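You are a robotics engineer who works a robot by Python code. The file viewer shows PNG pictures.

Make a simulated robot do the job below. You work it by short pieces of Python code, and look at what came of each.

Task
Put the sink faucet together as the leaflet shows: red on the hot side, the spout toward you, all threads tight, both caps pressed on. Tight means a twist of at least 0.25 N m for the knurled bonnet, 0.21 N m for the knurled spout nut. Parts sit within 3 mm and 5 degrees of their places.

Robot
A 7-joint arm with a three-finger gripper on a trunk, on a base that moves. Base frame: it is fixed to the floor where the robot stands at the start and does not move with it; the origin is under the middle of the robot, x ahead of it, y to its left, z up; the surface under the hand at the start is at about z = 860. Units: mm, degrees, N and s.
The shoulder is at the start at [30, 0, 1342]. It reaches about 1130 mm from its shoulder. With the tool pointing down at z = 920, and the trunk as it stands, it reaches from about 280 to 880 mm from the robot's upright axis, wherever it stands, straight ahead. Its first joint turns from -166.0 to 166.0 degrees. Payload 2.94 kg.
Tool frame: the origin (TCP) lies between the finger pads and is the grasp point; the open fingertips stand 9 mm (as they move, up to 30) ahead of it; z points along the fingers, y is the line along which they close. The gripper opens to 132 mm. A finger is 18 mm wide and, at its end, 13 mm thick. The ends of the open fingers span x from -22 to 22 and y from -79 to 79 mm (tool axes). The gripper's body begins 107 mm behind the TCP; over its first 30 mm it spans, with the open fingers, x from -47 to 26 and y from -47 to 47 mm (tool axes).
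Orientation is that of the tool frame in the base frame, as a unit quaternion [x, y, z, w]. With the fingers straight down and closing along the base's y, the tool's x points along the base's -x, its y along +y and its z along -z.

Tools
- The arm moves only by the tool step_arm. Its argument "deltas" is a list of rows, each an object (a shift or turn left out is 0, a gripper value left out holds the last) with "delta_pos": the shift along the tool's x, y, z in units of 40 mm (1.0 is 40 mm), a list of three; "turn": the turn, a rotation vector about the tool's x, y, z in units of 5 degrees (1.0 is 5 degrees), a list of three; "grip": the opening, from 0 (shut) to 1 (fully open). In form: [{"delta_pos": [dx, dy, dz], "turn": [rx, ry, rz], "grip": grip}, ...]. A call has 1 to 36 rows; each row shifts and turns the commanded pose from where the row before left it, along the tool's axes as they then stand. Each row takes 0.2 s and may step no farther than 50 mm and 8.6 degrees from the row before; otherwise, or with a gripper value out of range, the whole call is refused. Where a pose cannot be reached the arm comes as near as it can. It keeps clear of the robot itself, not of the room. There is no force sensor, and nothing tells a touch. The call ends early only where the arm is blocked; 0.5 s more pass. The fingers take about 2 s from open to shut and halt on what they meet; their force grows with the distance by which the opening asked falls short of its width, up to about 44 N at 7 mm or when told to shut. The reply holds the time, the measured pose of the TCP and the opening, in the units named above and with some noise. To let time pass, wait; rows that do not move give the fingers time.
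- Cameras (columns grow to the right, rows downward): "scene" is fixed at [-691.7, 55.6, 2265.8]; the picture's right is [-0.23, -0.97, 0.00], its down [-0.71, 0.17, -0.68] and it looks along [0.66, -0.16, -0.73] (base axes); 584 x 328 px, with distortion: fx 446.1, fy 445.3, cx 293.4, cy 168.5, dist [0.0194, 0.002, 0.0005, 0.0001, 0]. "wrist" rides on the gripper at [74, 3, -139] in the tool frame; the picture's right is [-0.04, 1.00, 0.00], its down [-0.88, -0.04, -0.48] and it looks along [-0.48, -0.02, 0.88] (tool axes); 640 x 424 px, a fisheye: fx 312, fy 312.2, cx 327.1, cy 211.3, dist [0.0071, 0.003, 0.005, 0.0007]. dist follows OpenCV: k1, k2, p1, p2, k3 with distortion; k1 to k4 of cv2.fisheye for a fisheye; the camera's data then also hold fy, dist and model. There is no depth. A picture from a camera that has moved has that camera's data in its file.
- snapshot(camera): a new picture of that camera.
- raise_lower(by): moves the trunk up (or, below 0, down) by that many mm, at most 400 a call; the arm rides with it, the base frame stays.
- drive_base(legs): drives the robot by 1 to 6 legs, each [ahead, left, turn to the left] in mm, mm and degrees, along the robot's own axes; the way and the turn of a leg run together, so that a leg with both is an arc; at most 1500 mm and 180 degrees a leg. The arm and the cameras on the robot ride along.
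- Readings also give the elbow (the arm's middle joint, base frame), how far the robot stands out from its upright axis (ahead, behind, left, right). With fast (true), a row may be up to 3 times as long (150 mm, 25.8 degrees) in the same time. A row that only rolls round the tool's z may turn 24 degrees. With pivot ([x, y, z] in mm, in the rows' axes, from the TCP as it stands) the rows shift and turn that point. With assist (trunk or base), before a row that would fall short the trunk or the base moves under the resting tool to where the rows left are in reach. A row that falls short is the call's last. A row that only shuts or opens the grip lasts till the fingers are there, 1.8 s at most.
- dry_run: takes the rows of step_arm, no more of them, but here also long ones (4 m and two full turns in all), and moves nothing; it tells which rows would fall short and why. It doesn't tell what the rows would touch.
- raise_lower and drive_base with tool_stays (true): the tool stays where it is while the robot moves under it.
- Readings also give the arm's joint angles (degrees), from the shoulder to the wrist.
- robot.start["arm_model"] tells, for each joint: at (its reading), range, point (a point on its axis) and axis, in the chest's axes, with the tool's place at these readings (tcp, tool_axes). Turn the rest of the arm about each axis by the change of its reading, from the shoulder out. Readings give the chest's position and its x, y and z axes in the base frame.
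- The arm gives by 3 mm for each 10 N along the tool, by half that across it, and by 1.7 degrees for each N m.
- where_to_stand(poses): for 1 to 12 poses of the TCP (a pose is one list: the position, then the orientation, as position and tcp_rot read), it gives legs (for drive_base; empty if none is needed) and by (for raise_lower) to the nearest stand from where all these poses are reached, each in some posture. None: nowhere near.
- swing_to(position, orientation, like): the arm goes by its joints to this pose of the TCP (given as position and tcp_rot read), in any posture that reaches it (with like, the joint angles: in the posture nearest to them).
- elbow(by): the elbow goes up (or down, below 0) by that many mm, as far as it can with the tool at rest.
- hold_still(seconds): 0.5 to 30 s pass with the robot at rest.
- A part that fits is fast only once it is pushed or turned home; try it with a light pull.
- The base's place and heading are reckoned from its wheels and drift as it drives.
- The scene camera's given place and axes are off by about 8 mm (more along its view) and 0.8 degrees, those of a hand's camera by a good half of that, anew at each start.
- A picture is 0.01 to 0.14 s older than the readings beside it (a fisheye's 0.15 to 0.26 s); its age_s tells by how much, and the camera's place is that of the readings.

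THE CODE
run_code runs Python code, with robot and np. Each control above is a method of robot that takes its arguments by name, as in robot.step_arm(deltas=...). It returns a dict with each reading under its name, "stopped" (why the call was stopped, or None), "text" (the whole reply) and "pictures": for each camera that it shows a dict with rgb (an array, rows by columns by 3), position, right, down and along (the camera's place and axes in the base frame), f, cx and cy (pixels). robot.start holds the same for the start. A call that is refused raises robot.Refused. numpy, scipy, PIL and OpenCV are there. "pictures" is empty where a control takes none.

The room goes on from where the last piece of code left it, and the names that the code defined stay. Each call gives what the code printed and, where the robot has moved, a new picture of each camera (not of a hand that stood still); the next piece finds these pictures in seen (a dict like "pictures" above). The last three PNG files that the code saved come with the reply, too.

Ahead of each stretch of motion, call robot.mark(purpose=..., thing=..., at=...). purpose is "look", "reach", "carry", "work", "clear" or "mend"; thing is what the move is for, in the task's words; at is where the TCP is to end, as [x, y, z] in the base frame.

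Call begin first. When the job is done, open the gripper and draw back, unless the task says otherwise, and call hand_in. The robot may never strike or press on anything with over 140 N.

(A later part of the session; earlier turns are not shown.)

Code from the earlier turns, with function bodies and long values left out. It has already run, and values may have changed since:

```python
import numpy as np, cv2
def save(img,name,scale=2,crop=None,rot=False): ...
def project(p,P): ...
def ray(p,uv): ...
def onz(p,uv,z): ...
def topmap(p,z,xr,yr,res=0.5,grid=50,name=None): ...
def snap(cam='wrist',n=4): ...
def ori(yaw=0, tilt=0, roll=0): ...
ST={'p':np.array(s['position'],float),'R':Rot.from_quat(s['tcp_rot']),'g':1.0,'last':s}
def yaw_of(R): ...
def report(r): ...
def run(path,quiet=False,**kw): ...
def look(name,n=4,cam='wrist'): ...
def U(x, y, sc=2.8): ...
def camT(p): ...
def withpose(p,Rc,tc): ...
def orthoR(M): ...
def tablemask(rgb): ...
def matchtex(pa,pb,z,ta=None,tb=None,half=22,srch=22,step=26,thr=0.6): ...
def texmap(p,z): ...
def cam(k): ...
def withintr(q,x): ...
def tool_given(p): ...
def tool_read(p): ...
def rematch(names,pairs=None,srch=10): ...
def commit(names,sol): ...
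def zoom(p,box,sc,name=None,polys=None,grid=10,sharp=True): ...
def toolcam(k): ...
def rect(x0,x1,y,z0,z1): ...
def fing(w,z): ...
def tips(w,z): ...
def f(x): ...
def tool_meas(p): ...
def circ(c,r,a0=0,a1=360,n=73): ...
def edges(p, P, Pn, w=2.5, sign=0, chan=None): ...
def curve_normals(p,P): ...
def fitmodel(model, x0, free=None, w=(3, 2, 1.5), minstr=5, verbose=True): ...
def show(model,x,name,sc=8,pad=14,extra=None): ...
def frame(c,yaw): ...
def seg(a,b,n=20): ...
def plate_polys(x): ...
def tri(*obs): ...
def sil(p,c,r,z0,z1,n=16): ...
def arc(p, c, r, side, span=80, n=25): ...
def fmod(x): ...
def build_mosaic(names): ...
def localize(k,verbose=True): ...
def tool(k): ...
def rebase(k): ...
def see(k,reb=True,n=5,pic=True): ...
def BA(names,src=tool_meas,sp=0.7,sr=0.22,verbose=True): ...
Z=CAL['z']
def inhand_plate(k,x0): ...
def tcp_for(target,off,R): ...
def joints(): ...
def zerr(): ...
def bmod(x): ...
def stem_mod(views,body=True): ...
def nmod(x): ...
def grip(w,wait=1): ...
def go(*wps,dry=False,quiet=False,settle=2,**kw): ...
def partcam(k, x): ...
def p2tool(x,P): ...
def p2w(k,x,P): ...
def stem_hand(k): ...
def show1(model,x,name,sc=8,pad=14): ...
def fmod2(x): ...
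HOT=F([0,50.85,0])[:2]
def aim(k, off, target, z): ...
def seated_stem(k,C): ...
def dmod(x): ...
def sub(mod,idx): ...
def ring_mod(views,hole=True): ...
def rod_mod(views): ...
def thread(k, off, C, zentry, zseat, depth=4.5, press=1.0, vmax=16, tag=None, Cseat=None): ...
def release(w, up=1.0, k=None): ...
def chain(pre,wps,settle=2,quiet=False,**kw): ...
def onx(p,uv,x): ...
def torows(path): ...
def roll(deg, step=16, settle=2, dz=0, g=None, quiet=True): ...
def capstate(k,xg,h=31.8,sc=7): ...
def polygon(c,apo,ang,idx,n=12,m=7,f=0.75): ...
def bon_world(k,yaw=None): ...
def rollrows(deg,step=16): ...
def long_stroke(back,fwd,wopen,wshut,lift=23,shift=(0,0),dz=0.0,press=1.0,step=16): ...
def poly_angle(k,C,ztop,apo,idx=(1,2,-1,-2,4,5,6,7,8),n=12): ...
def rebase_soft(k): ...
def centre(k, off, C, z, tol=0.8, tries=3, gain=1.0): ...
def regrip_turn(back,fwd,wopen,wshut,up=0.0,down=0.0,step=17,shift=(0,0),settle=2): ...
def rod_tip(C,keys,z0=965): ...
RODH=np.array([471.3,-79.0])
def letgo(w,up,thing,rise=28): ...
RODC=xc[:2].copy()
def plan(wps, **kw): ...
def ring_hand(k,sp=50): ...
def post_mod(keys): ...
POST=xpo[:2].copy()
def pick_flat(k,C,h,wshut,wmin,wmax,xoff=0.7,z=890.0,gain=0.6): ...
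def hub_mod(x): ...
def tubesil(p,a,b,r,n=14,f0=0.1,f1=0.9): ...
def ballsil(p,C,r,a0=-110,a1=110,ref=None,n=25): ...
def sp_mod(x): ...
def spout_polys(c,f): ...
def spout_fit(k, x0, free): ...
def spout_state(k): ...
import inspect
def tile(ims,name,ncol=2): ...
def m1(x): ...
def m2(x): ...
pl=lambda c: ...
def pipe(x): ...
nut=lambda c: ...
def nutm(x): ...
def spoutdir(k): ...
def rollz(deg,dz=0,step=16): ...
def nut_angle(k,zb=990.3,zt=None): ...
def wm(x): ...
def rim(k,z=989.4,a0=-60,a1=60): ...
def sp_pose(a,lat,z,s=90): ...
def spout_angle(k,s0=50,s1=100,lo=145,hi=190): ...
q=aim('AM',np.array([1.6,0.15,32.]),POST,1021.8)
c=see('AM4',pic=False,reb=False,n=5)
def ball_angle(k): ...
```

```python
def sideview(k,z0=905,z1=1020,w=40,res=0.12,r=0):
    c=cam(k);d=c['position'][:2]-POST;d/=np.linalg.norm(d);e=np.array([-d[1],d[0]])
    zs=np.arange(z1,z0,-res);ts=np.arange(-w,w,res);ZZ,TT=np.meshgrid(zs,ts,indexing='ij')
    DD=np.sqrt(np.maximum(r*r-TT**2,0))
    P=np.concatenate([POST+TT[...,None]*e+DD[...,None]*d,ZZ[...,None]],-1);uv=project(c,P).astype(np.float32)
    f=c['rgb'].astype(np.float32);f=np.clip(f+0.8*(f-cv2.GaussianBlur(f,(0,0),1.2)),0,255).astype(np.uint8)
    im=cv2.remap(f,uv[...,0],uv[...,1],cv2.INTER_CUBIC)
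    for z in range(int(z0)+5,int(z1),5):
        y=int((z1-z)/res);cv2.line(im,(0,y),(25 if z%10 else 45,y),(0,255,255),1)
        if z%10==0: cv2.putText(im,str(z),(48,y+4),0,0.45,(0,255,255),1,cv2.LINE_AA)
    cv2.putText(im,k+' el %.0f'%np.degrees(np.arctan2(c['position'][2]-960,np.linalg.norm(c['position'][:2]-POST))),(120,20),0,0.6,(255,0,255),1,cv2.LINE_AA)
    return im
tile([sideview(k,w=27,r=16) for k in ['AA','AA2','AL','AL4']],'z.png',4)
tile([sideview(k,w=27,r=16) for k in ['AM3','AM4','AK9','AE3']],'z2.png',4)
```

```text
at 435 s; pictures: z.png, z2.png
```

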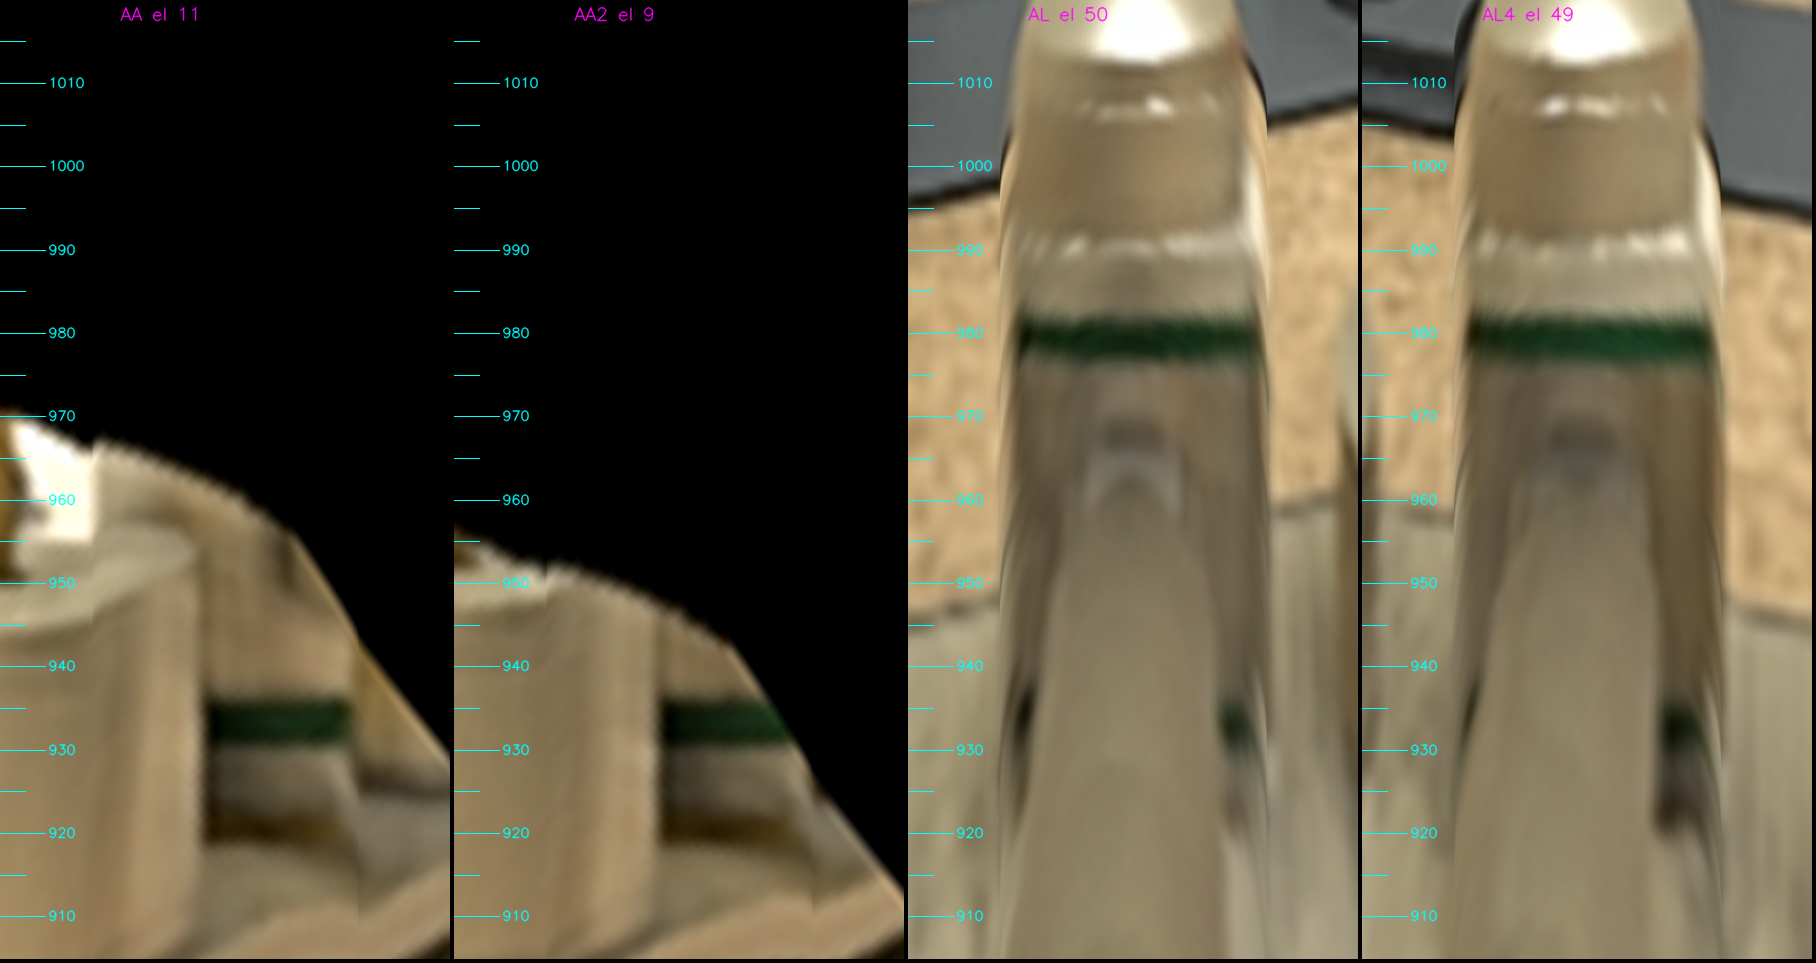

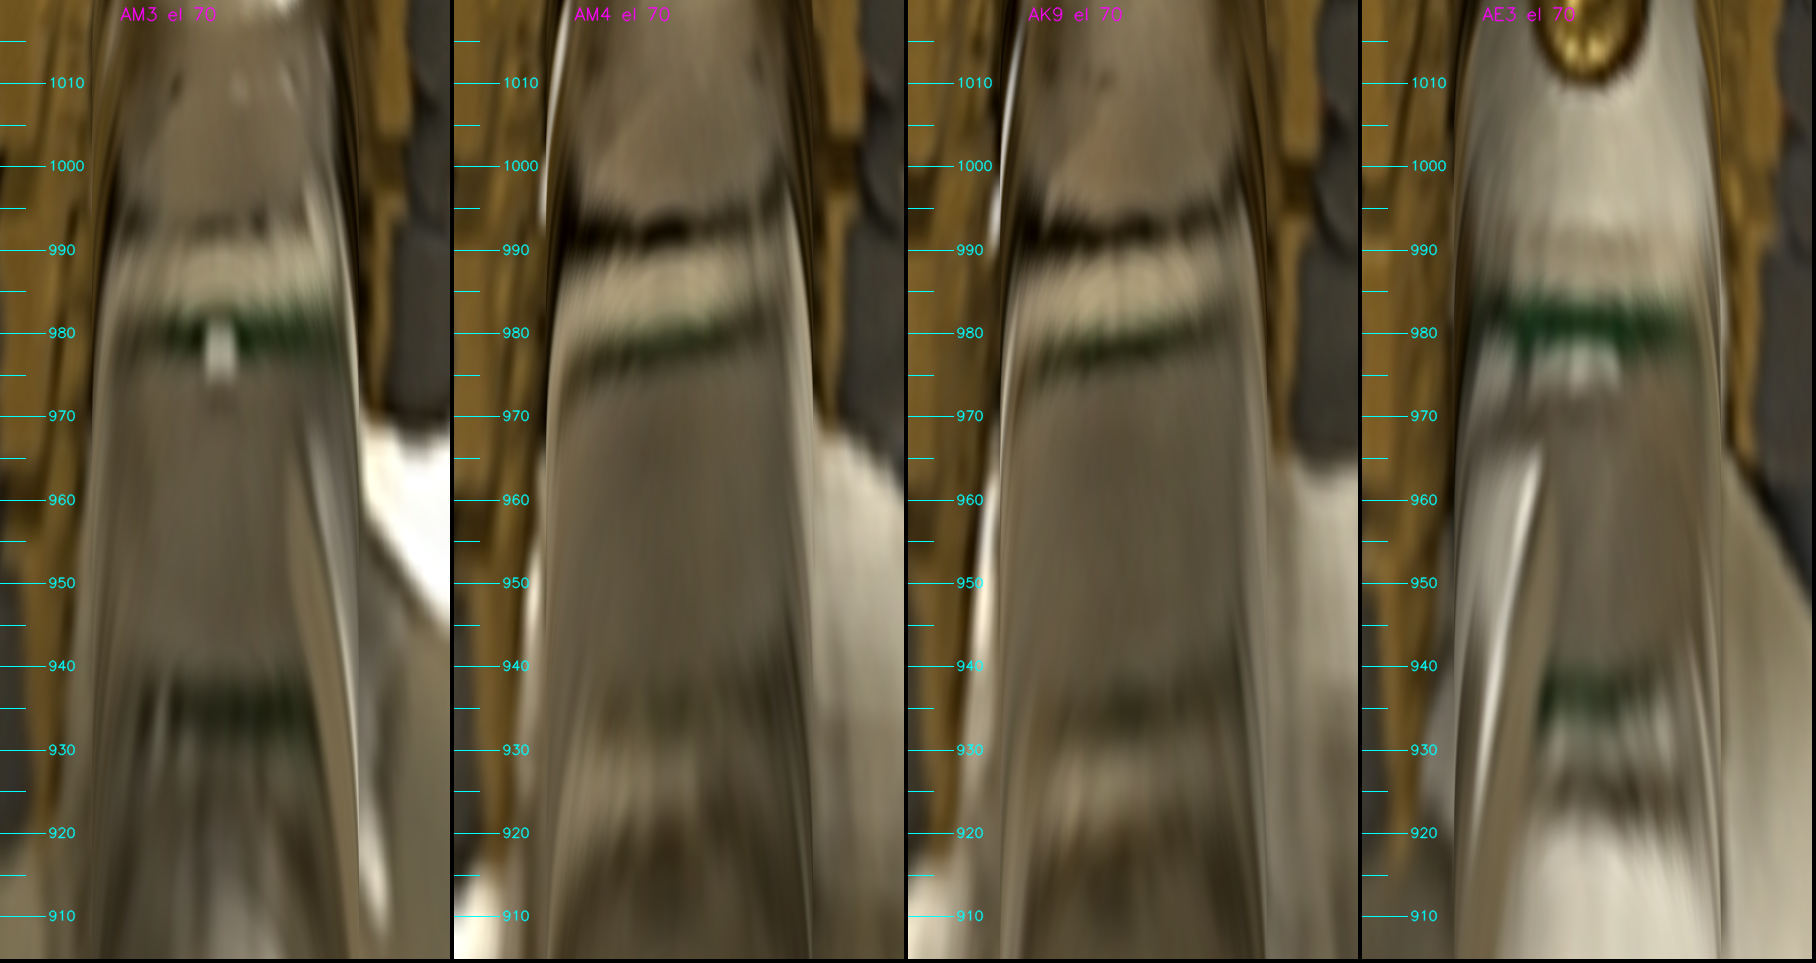

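```python
def hmod(views):
    def mod(x):
        c=x[:2];h,apo,ang,ri=x[2:6];o=[]
        for cc in views:
            o+=[(cc,circ([*c,Z+h],ri,n=25))]+[(cc,P) for P in polygon([*c,Z+h],apo,ang,range(12),n=12,m=7,f=0.7)]
        return o
    return mod
def hfit(views,C,h=26.6):
    best=[]
    for a0 in range(0,30,5):
        m=hmod(views);x=fitmodel(m,[*C,h,19.3,a0,4.5],w=(3,2,1.5),minstr=3,verbose=False)
        e=np.concatenate([np.abs(((project(cc,P)-ed[0])*ed[1]).sum(1)) for cc,P in m(x) for ed in [edges(cc,P,curve_normals(cc,P),1.5)]])
        best.append((np.mean(np.minimum(e,0.8)),x))
    s_,x=min(best,key=lambda t:t[0]);print('score %.2f'%s_,x.round(2));return x
P1=tri((cam('AA'),(322.5,310.3)),(cam('AA2'),(315,324.5)),(cam('AB'),(611,97.5)),(cam('AM4'),(39.5,103)));print(P1)
v1=[cam('AA'),cam('AA2'),cam('AB'),cam('AM4')]
xh1=hfit(v1,P1[0][:2]);show(hmod(v1),xh1,'z.png',sc=7,pad=8)
v2=[cam('S'),cam('AG'),cam('AG2')]
xh2=hfit(v2,[250.8,-552.1]);show(hmod(v2),xh2,'z2.png',sc=7,pad=8)
```

```text
(array([475.2203, 212.725 , 887.963 ]), [array([-0.2, -0.3]), array([-0.3, -0.4]), array([-0.3,  0.2]), array([-0.6,  0.1])])
score 0.30 [475.98 212.43  27.1   19.58  24.59   4.03]
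score 0.32 [ 251.21 -551.83   27.02   19.33   13.96    4.34]
at 435 s; pictures: z.png, z2.png
```

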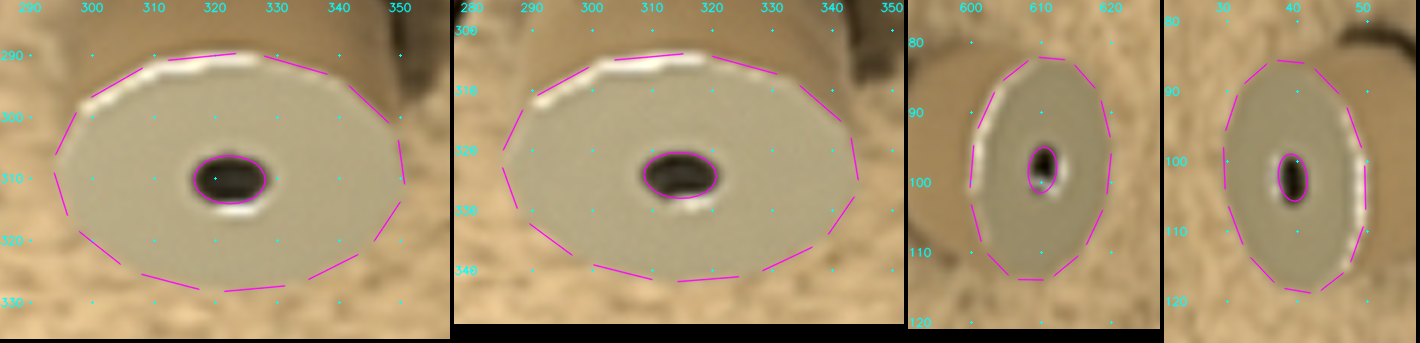

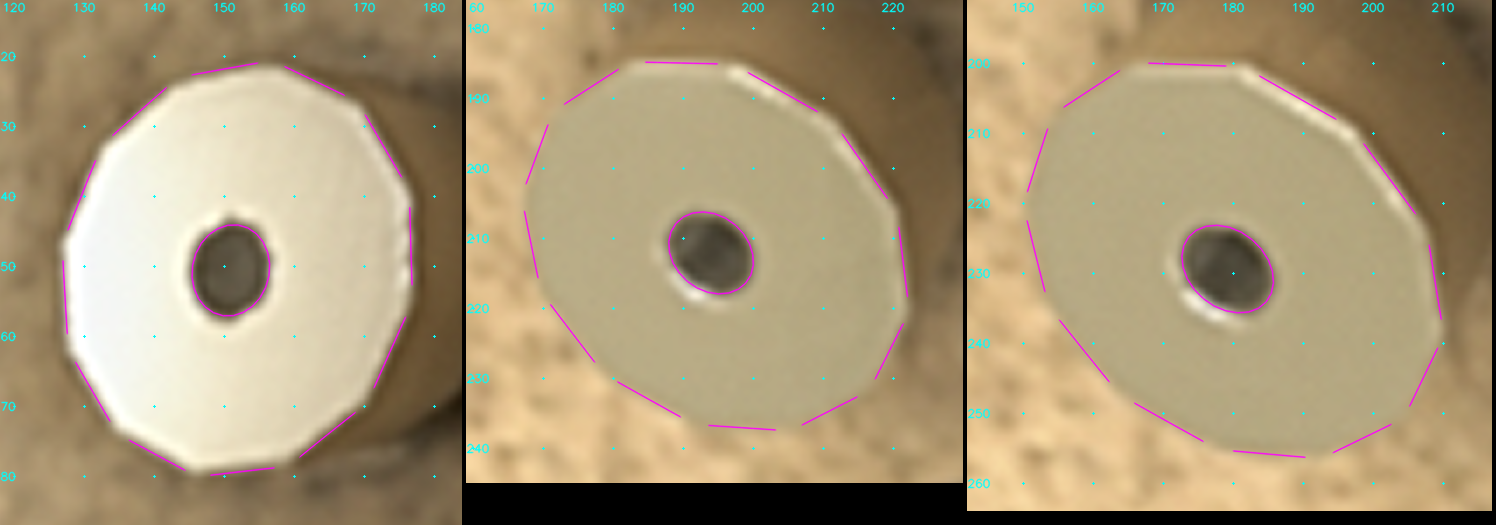

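```python
H1=xh1[:2].copy();H2=xh2[:2].copy()
Rh=ori(-5.4);tph=tcp_for([*H1,Z],[0.9,0.15,0],Rh);tph[2]=925
letgo(41,0,'spout nut',rise=28)
robot.mark(purpose='reach',thing='handle',at=[*tph[:2],898.0])
wps=[([463,-100,1062],ori(-150)),([470,50,1050],ori(-70),54),([475,185,995],ori(-12)),(tph,Rh)]
go(*wps)
c=see('AN')
v1=[c,cam('AA'),cam('AA2')]
xh1=hfit(v1,H1,27.2);show(hmod(v1),xh1,'z.png',sc=7,pad=8);print(ST['last']['stands out'])
```

```text
t 443.3 pos [477.1, 213.1, 924.0] err [ 0.2  0.9 -1. ] rot err [-0.02 -0.34 -0.1 ] yaw -5.5 w 54.1 stopped None
AN n 713 sd [0.02 0.02 0.02] tcp [477.38 212.68 924.94] yaw -5.56 tilt [-0.11 -0.29] | -cmd [ 0.52  0.49 -0.06] [-0.11 -0.29 -0.16] | -read [ 0.3 -0.4  0.9]
score 0.30 [475.81 212.59  27.26  19.42  24.74   4.25]
[538.0, 270.0, 271.0, 270.0]
at 443 s; pictures: scene, wrist, w.png, z.png
```

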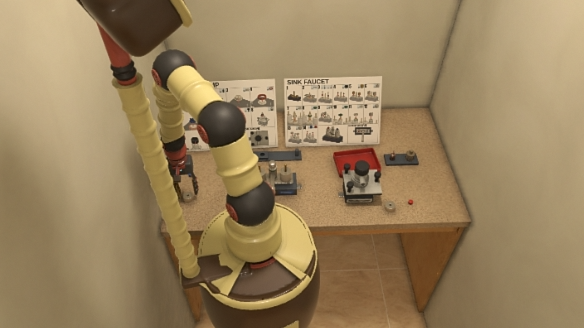

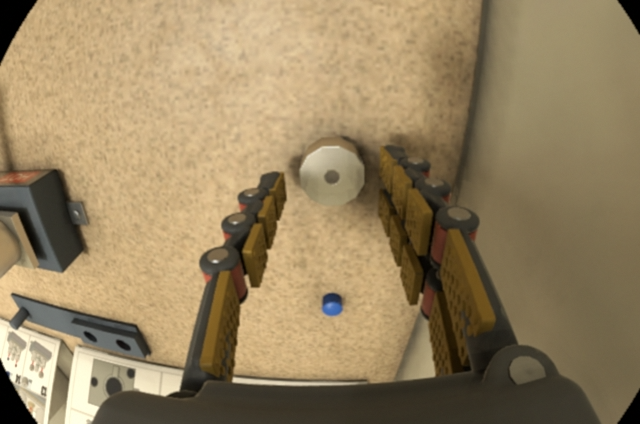

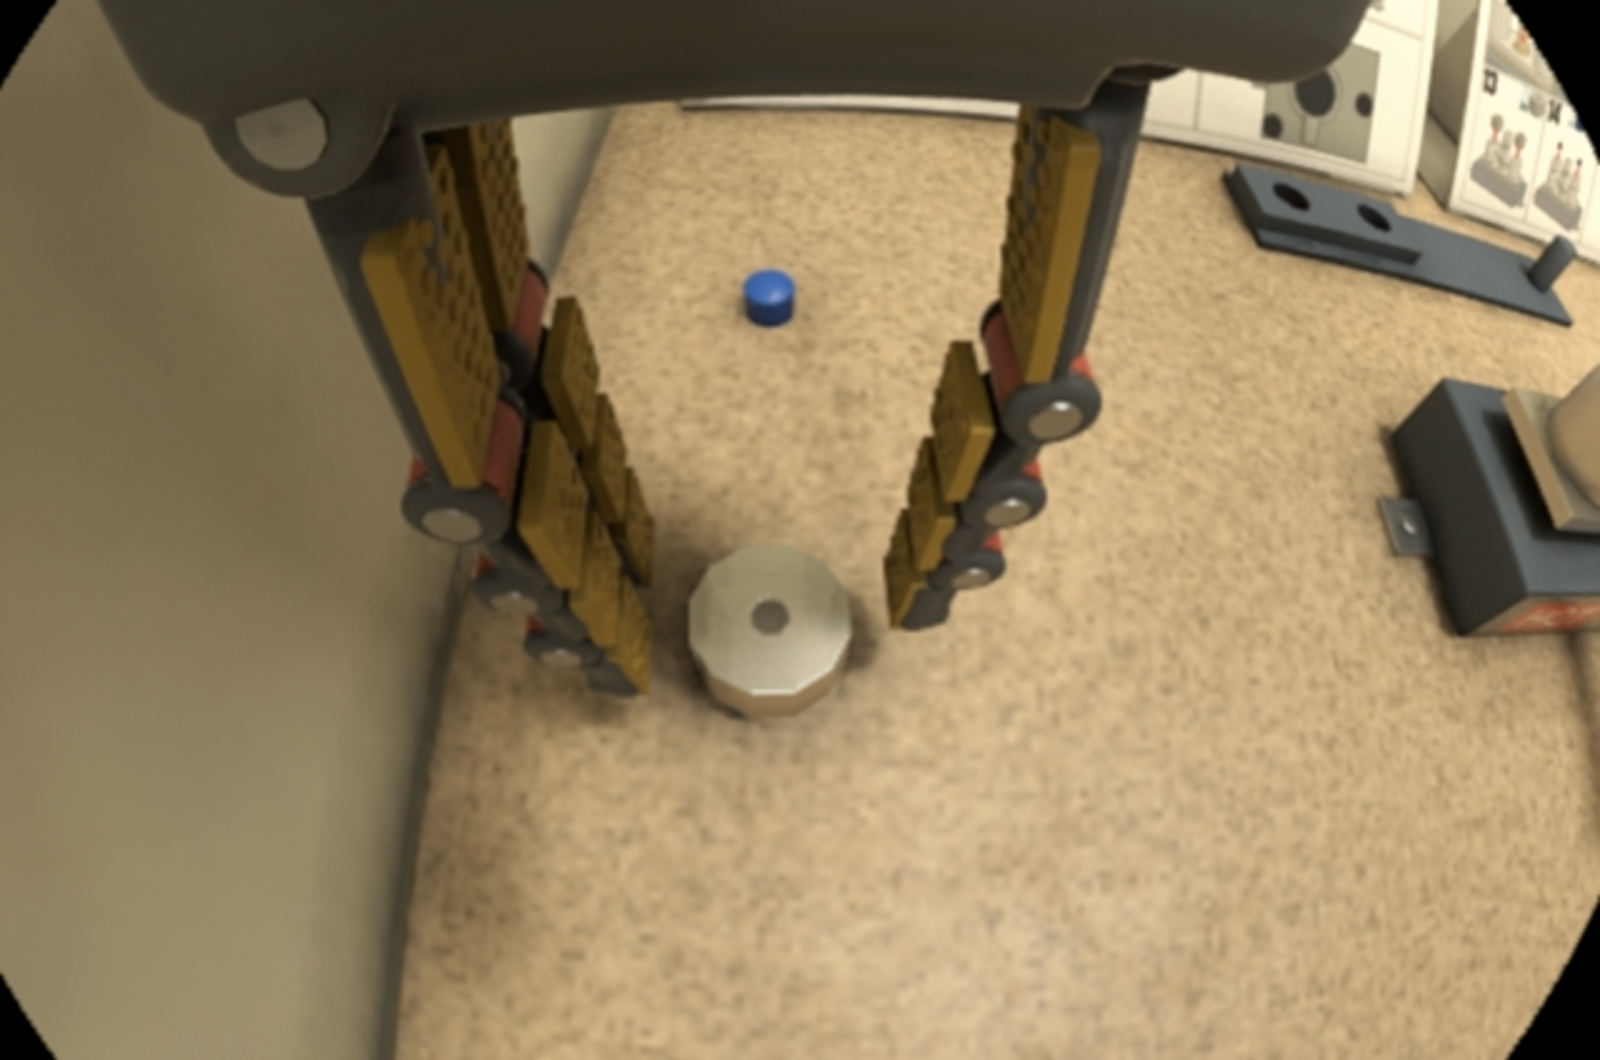

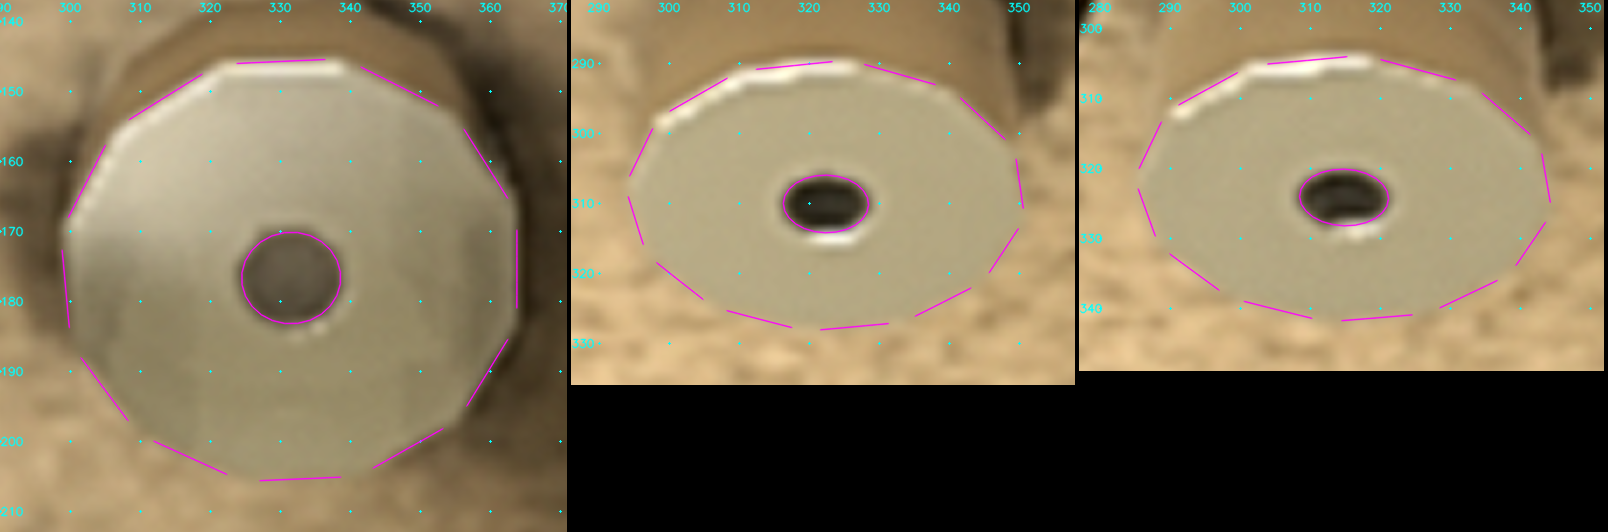

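```python
H1=xh1[:2].copy()
RH=rod_tip(RODH,['AB','AB+','AM3','AM4','AK9','AK10']);RC=rod_tip(RODC,['AB','AC','AE','AF','AK','AM','AM2','AJ','AH'])
pin=pick_flat('AN',H1,27.3,30,35,42,xoff=0.9,z=898.0)
Rr=ori(-100.7);off=pin+[0,0,27.3]
tp=tcp_for([*RODH,1006],off,Rr);print(tp)
robot.mark(purpose='carry',thing='handle',at=[*tp[:2],998.0])
go((ST['p']+[0,-8,50],None),([475,120,1030],ori(-35)),([472,-30,1062],ori(-95)),(tp,Rr))
c=see('AO')
def hhand(k):
    def mod(x):
        c=partcam(k,x);h,apo,ri,ang=x[5:9]
        return [(c,circ([0,0,0],ri,n=25))]+[(c,P) for P in polygon([0,0,0],apo,ang,[0,1,2,-1,-2,4,5,6,7,8],n=12,m=7,f=0.7)]+[(c,P) for P in polygon([0,0,-h],apo,ang,[5,6,7],n=12,m=7,f=0.7)]
    return mod
for k in ['AN2','AO']:
    xg=fitmodel(hhand(k),[*pin,0,0,27.3,19.42,4.25,0],free=[0,1,8],minstr=3)
    xg2=fitmodel(hhand(k),xg,free=[0,1,3,4,8],minstr=3)
show1(hhand('AO'),xg,'z.png')
```

```text
fit [470.83 -79.31 996.03   3.93] n 220 mad px 0.27
fit [ 452.74 -178.58  997.14    3.81] n 346 mad px 0.11
pick off by [0.83 0.32]
t 446.2 pos [477.2, 212.4, 897.4] err [ 0.3 -0.1 -0.6] rot err [-0.13  0.07  0.18] yaw -5.4 w 38.3 stopped None
AN2 n 604 sd [0.02 0.02 0.02] tcp [478.24 212.11 898.22] yaw -5.56 tilt [-0.26 -0.14] | -cmd [ 1.36 -0.38  0.22] [-0.15  0.15  0.  ] | -read [ 1.  -0.3  0.8]
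in hand [ 2.49  0.29 10.65]
[ 470.5514  -81.393  1043.9521]
t 450.9 pos [474.4, -82.6, 1044.6] err [ 3.8 -1.2  0.6] rot err [ 0.07 -0.09  0.4 ] yaw -100.3 w 38.3 stopped None
AO n 581 sd [0.08 0.04 0.03] tcp [ 472.35  -82.73 1043.94] yaw -100.35 tilt [-0.05 -0.02] | -cmd [ 1.8  -1.34 -0.01] [-0.05 -0.02  0.35] | -read [-2.1 -0.1 -0.7]
fit [ 1.5  -0.19 10.65  0.    0.   27.3  19.42  4.25  0.85] n 100 mad px 0.25
fit [ 1.48 -0.22 10.65 -0.38 -0.03 27.3  19.42  4.25  0.93] n 99 mad px 0.22
fit [ 1.76 -0.02 10.65  0.    0.   27.3  19.42  4.25 -4.02] n 101 mad px 0.43
fit [ 1.57  0.01 10.65 -1.32  2.15 27.3  19.42  4.25 -0.44] n 103 mad px 0.30
at 451 s; pictures: scene, wrist, w.png, z.png
```

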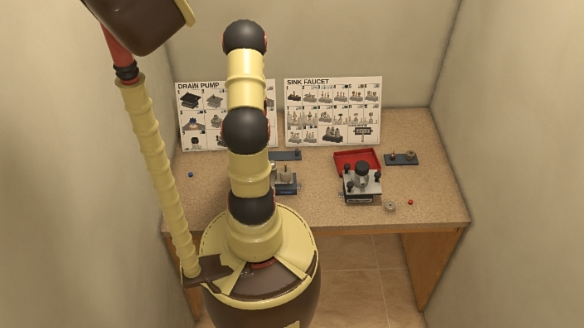

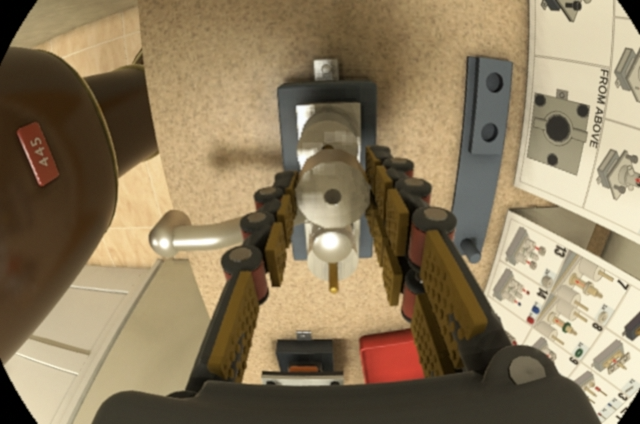

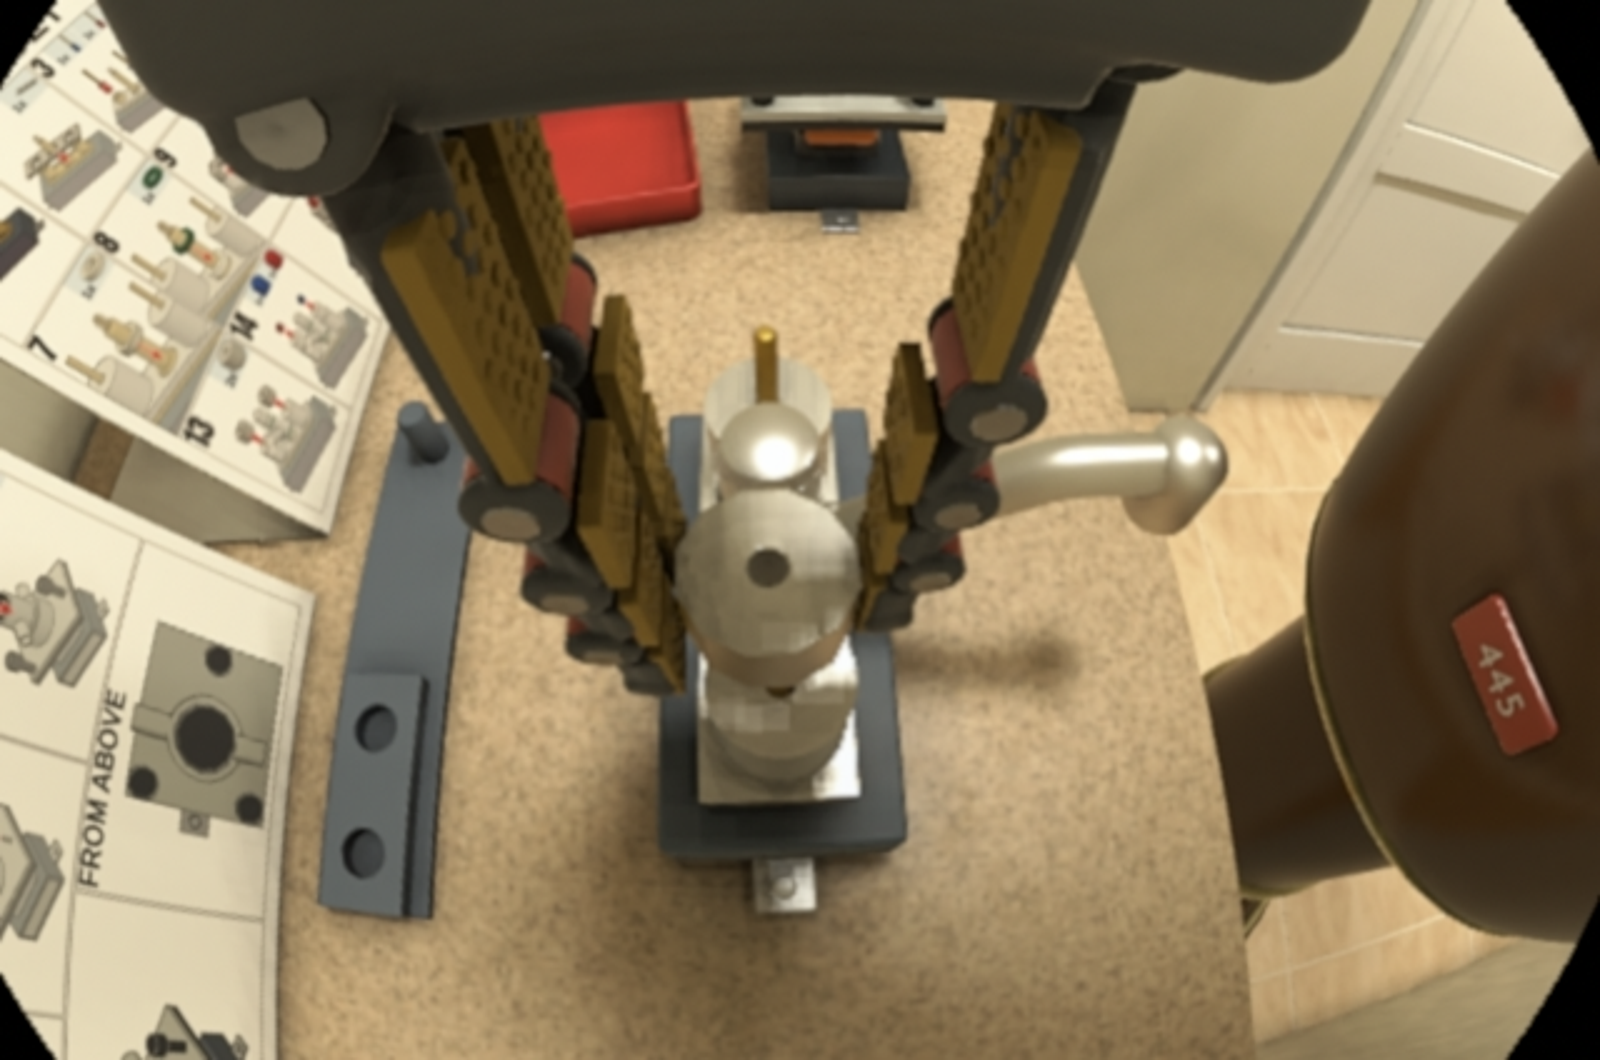

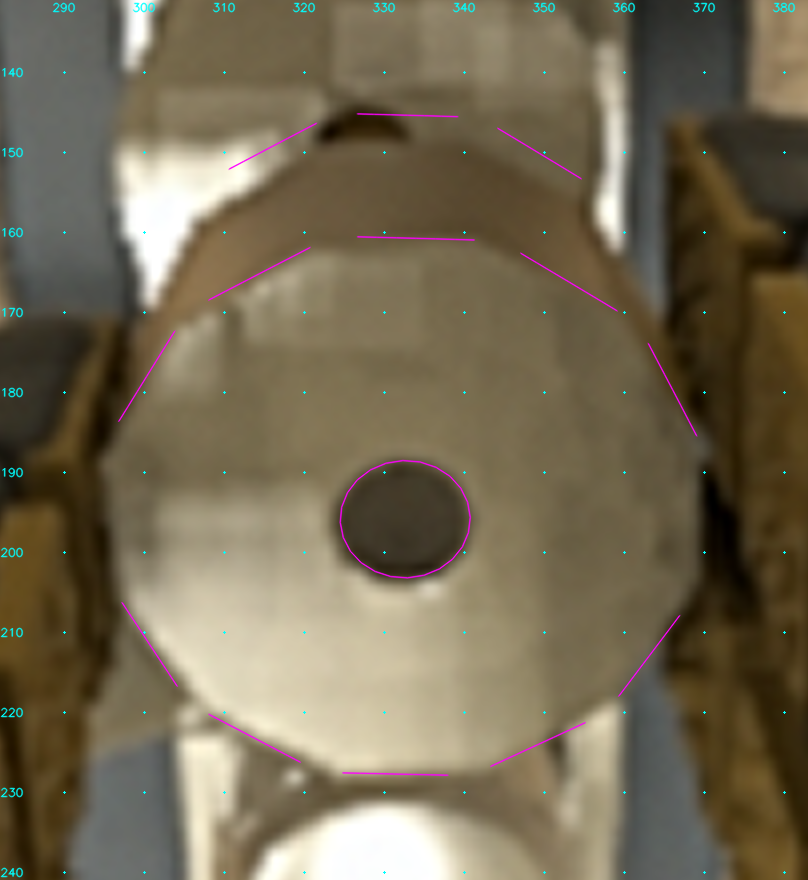

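```python
cn=cam('AN')
pl=[circ([*H1,Z],19.7),circ([*H1,Z+27.3],19.7)]
tile([zoom(cn,(290,125,375,215),7,polys=pl),zoom(cam('AN2'),(290,135,375,235),7),zoom(cam('AO'),(290,135,375,235),7),zoom(cam('AA'),(285,255,365,335),7,polys=pl),zoom(cam('AG'),(160,160,240,245),7,polys=[circ([*H2,Z],19.7),circ([*H2,Z+27.3],19.7)]),zoom(cam('AL'),(580,75,640,135),9,polys=pl)],'z.png',3)
```

```text
at 451 s; pictures: z.png
```

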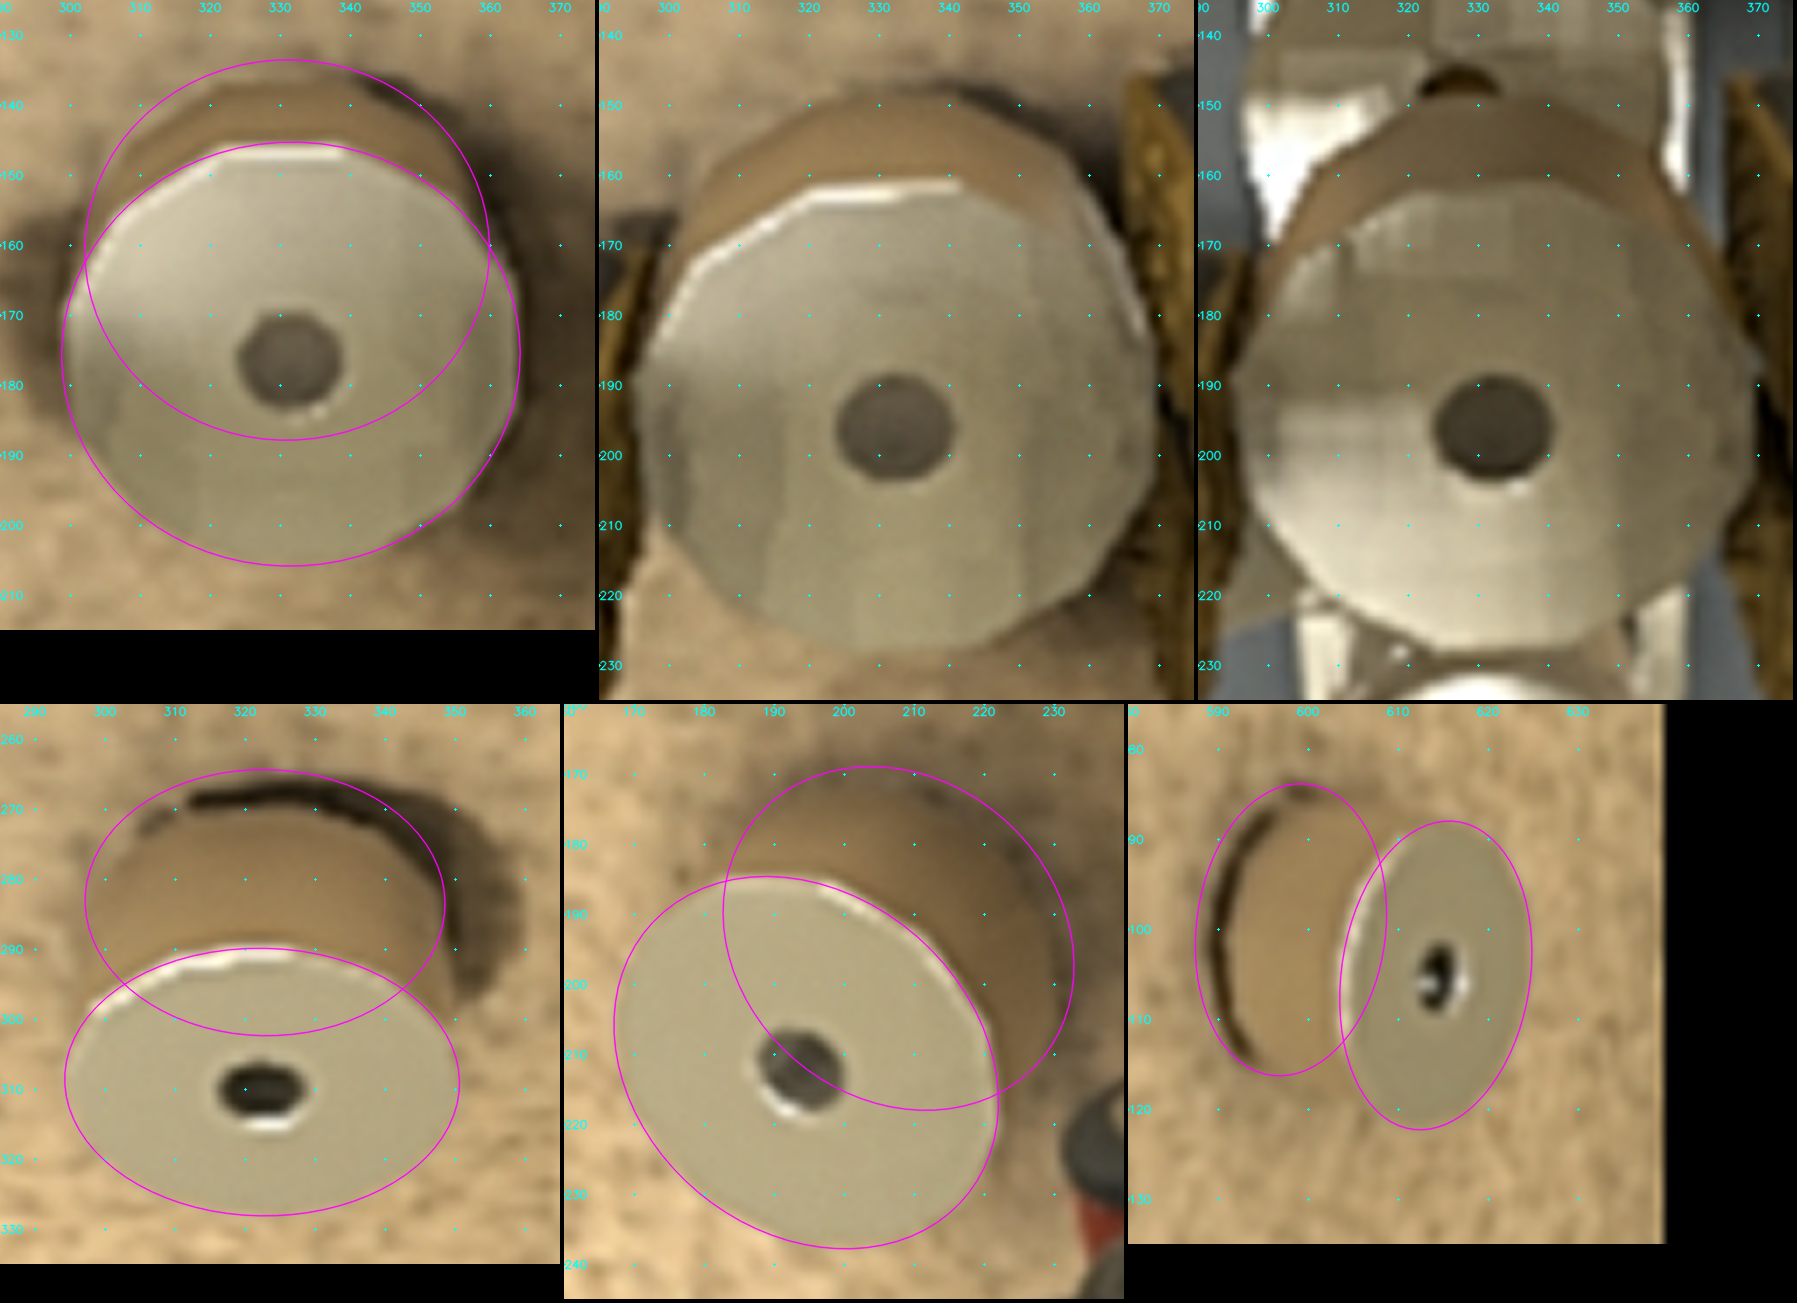

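```python
keys=['AK2','AK4','AK7','AK10','AM4','AM3','AB','AK5']
vs=[(cam(k),968 if k not in('AB','AK5') else 966,994 if k not in('AB','AK5') else 984,1 if k not in('AB','AK5') else 0) for k in keys]
m=rod_mod(vs)
x=fitmodel(m,[*RODH,*HOT,997.7,3.9],w=(2,1.5,1.5),minstr=3)
x_=fitmodel(m,[*RODH,*HOT,997.7,3.9],free=[0,1,4,5],w=(2,1.5,1.5),minstr=3)
show(m,x_,'z.png',sc=9,pad=6)
```

```text
fit [470.87 -79.26 470.72 -79.43 995.79   3.92] n 286 mad px 0.21
fit [470.76 -79.48 471.32 -78.72 996.11   3.86] n 284 mad px 0.27
at 451 s; pictures: z.png
```

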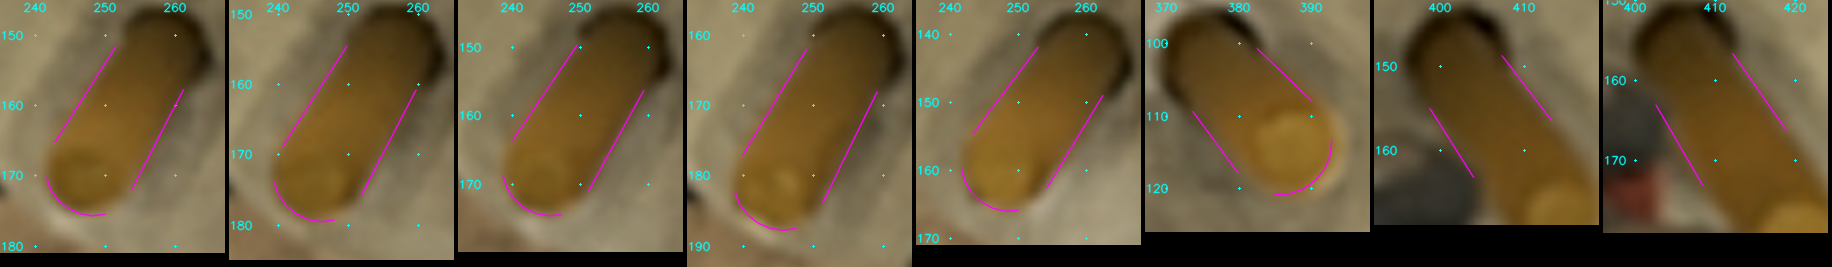

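```python
obs=[('AK2',(248.6,170.0)),('AK4',(246.3,173.5)),('AK7',(245.3,169.3)),('AK10',(245.4,181.4)),('AM4',(248.7,159.7)),('AM3',(387.5,114.4))]
print(tri(*[(cam(k),u) for k,u in obs]))
ks=['AB','AB3b','AC','AK5','AK8','AK11','AK6','AM3','AK10','AL','AL3','AG']
ims=[]
for k in ks:
    c=cam(k);u=project(c,np.array([471.05,-79.1,997.7]))
    if 15<u[0]<625 and 15<u[1]<410:
        b=(int(u[0])-14,int(u[1])-14,int(u[0])+14,int(u[1])+14);im=zoom(c,b,11,polys=[circ([471.05,-79.1,997.7],2.9)],grid=0);cv2.putText(im,k,(5,15),0,0.5,(0,255,255));ims.append(im)
tile(ims,'z.png',6)
```

```text
(array([471.0946, -79.9785, 996.382 ]), [array([-0.6, -0.2]), array([-0.4, -0. ]), array([-0. , -0.8]), array([-0.1,  0.3]), array([-0.1,  0.1]), array([-1.4,  0.9])])
at 451 s; pictures: z.png
```

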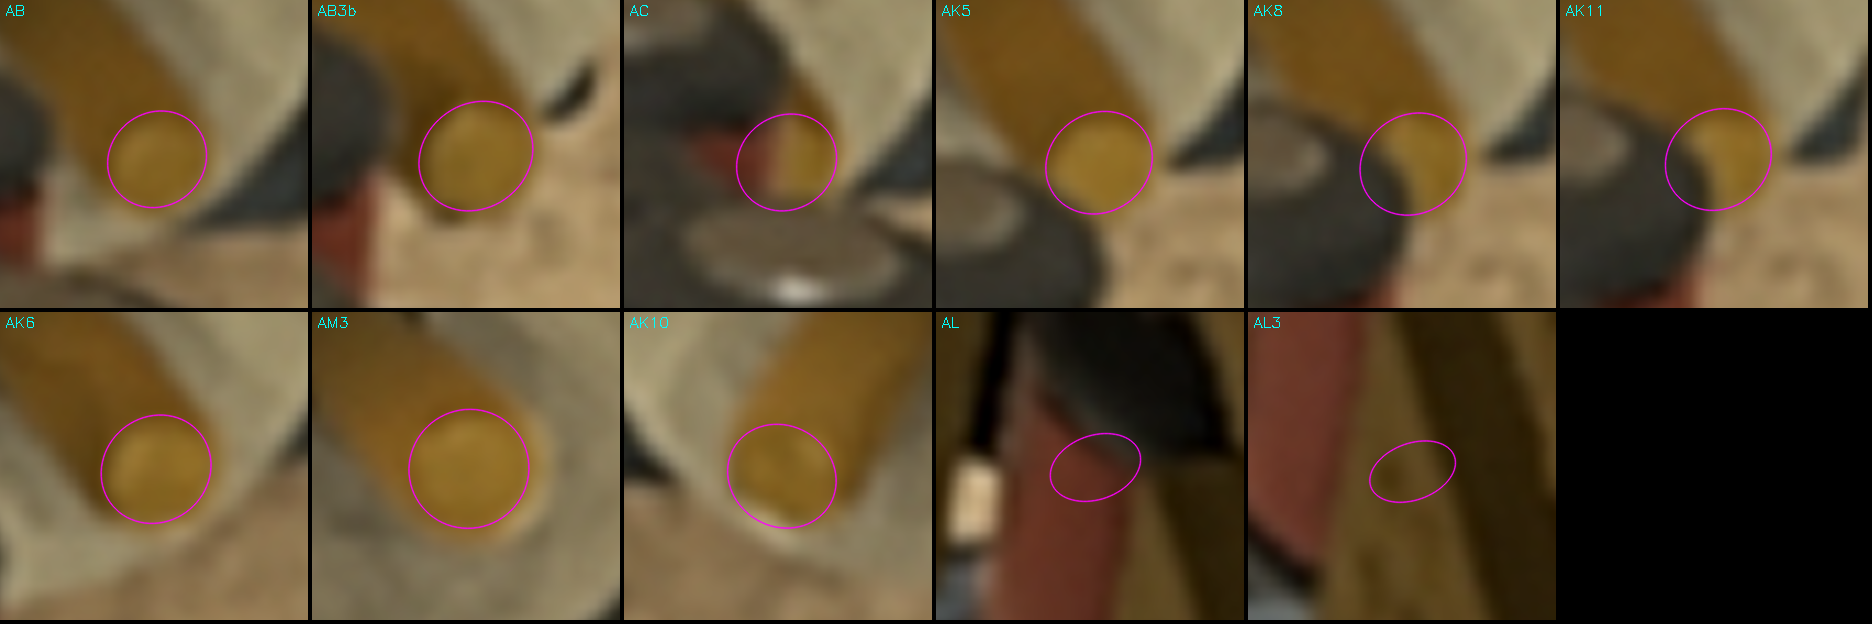

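```python
RODH=np.array([471.1,-79.12])
off=np.array([1.55,-0.1,37.95])
k,e=centre('AO',off,RODH,1000.5,tol=0.7,tries=3,gain=0.75)
if e<0.8:
    ok=thread(k,off,RODH,997.7,961.5,depth=5,press=1.0,tag='AO3',vmax=12,Cseat=(RODH+HOT)/2)
    c=cam('AO3b' if ok else 'AO3a');zoom(c,(280,120,390,250),7,'z.png',grid=0)
```

```text
off by [ 1.45 -2.1 ] point z 1006.0
AO+ n 591 sd [0.08 0.04 0.03] tcp [ 471.26  -80.12 1037.85] yaw -100.36 tilt [-0.07  0.03] | -cmd [-0.01  1.04 -0.6 ] [-0.02  0.06 -0.01] | -read [-2.  -0.  -0.6]
left 0.59
off by [0.32 0.5 ] point z 999.9
AO3a n 567 sd [0.07 0.04 0.03] tcp [ 470.9   -81.34 1030.52] yaw -100.34 tilt [-0.02 -0.07] | -cmd [-0.05  0.31 -0.72] [ 0.03 -0.05  0.  ] | -read [-0.6 -0.6  0.3]
off by [-0.08 -0.89] point z 992.6
AO3b n 579 sd [0.06 0.03 0.03] tcp [471.17 -80.17 998.53] yaw -100.36 tilt [-0.09 -0.05] | -cmd [ 0.15  0.59 -0.65] [-0.04 -0.03 -0.01] | -read [-0.5  0.5  1. ]
off by [0.29 0.43] point z 960.6
at 454 s; pictures: scene, wrist, z.png
```

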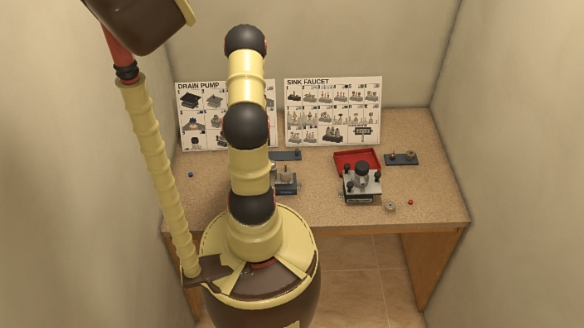

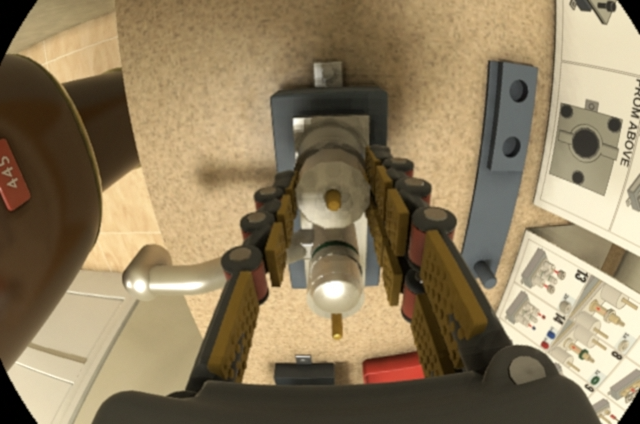

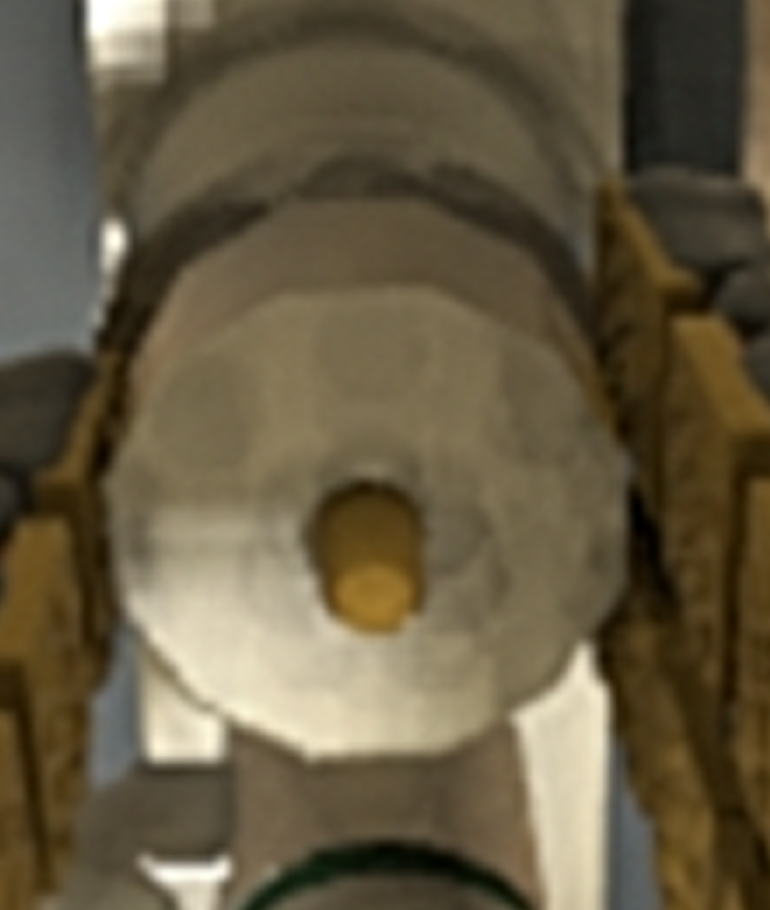

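```python
go((ST['p']+[0,0,-4.5],None),vmax=6,quiet=True)
c=see('AO4',pic=False,reb=False,n=4);aim('AO4',off,RODH,0)
xg=fitmodel(lambda x:hhand('AO4')(x)[:11],[1.5,-0.1,10.65,0,0,27.3,19.42,4.25,0],free=[0,1,8],minstr=3)
tile([zoom(cam('AO3b'),(280,120,390,250),7,grid=0),zoom(c,(280,120,390,250),7,grid=0)],'z.png')
```

```text
AO4 n 565 sd [0.06 0.03 0.03] tcp [471.22 -80.12 997.78] yaw -100.36 tilt [-0.15 -0.05] | -cmd [0.19 0.64 3.11] [-0.1  -0.03 -0.02] | -read [-1.8 -1.3 -0.2]
off by [0.33 0.45] point z 959.8
fit [ 1.79 -0.   10.65  0.    0.   27.3  19.42  4.25 -1.33] n 88 mad px 0.27
at 455 s; pictures: scene, wrist, z.png
```

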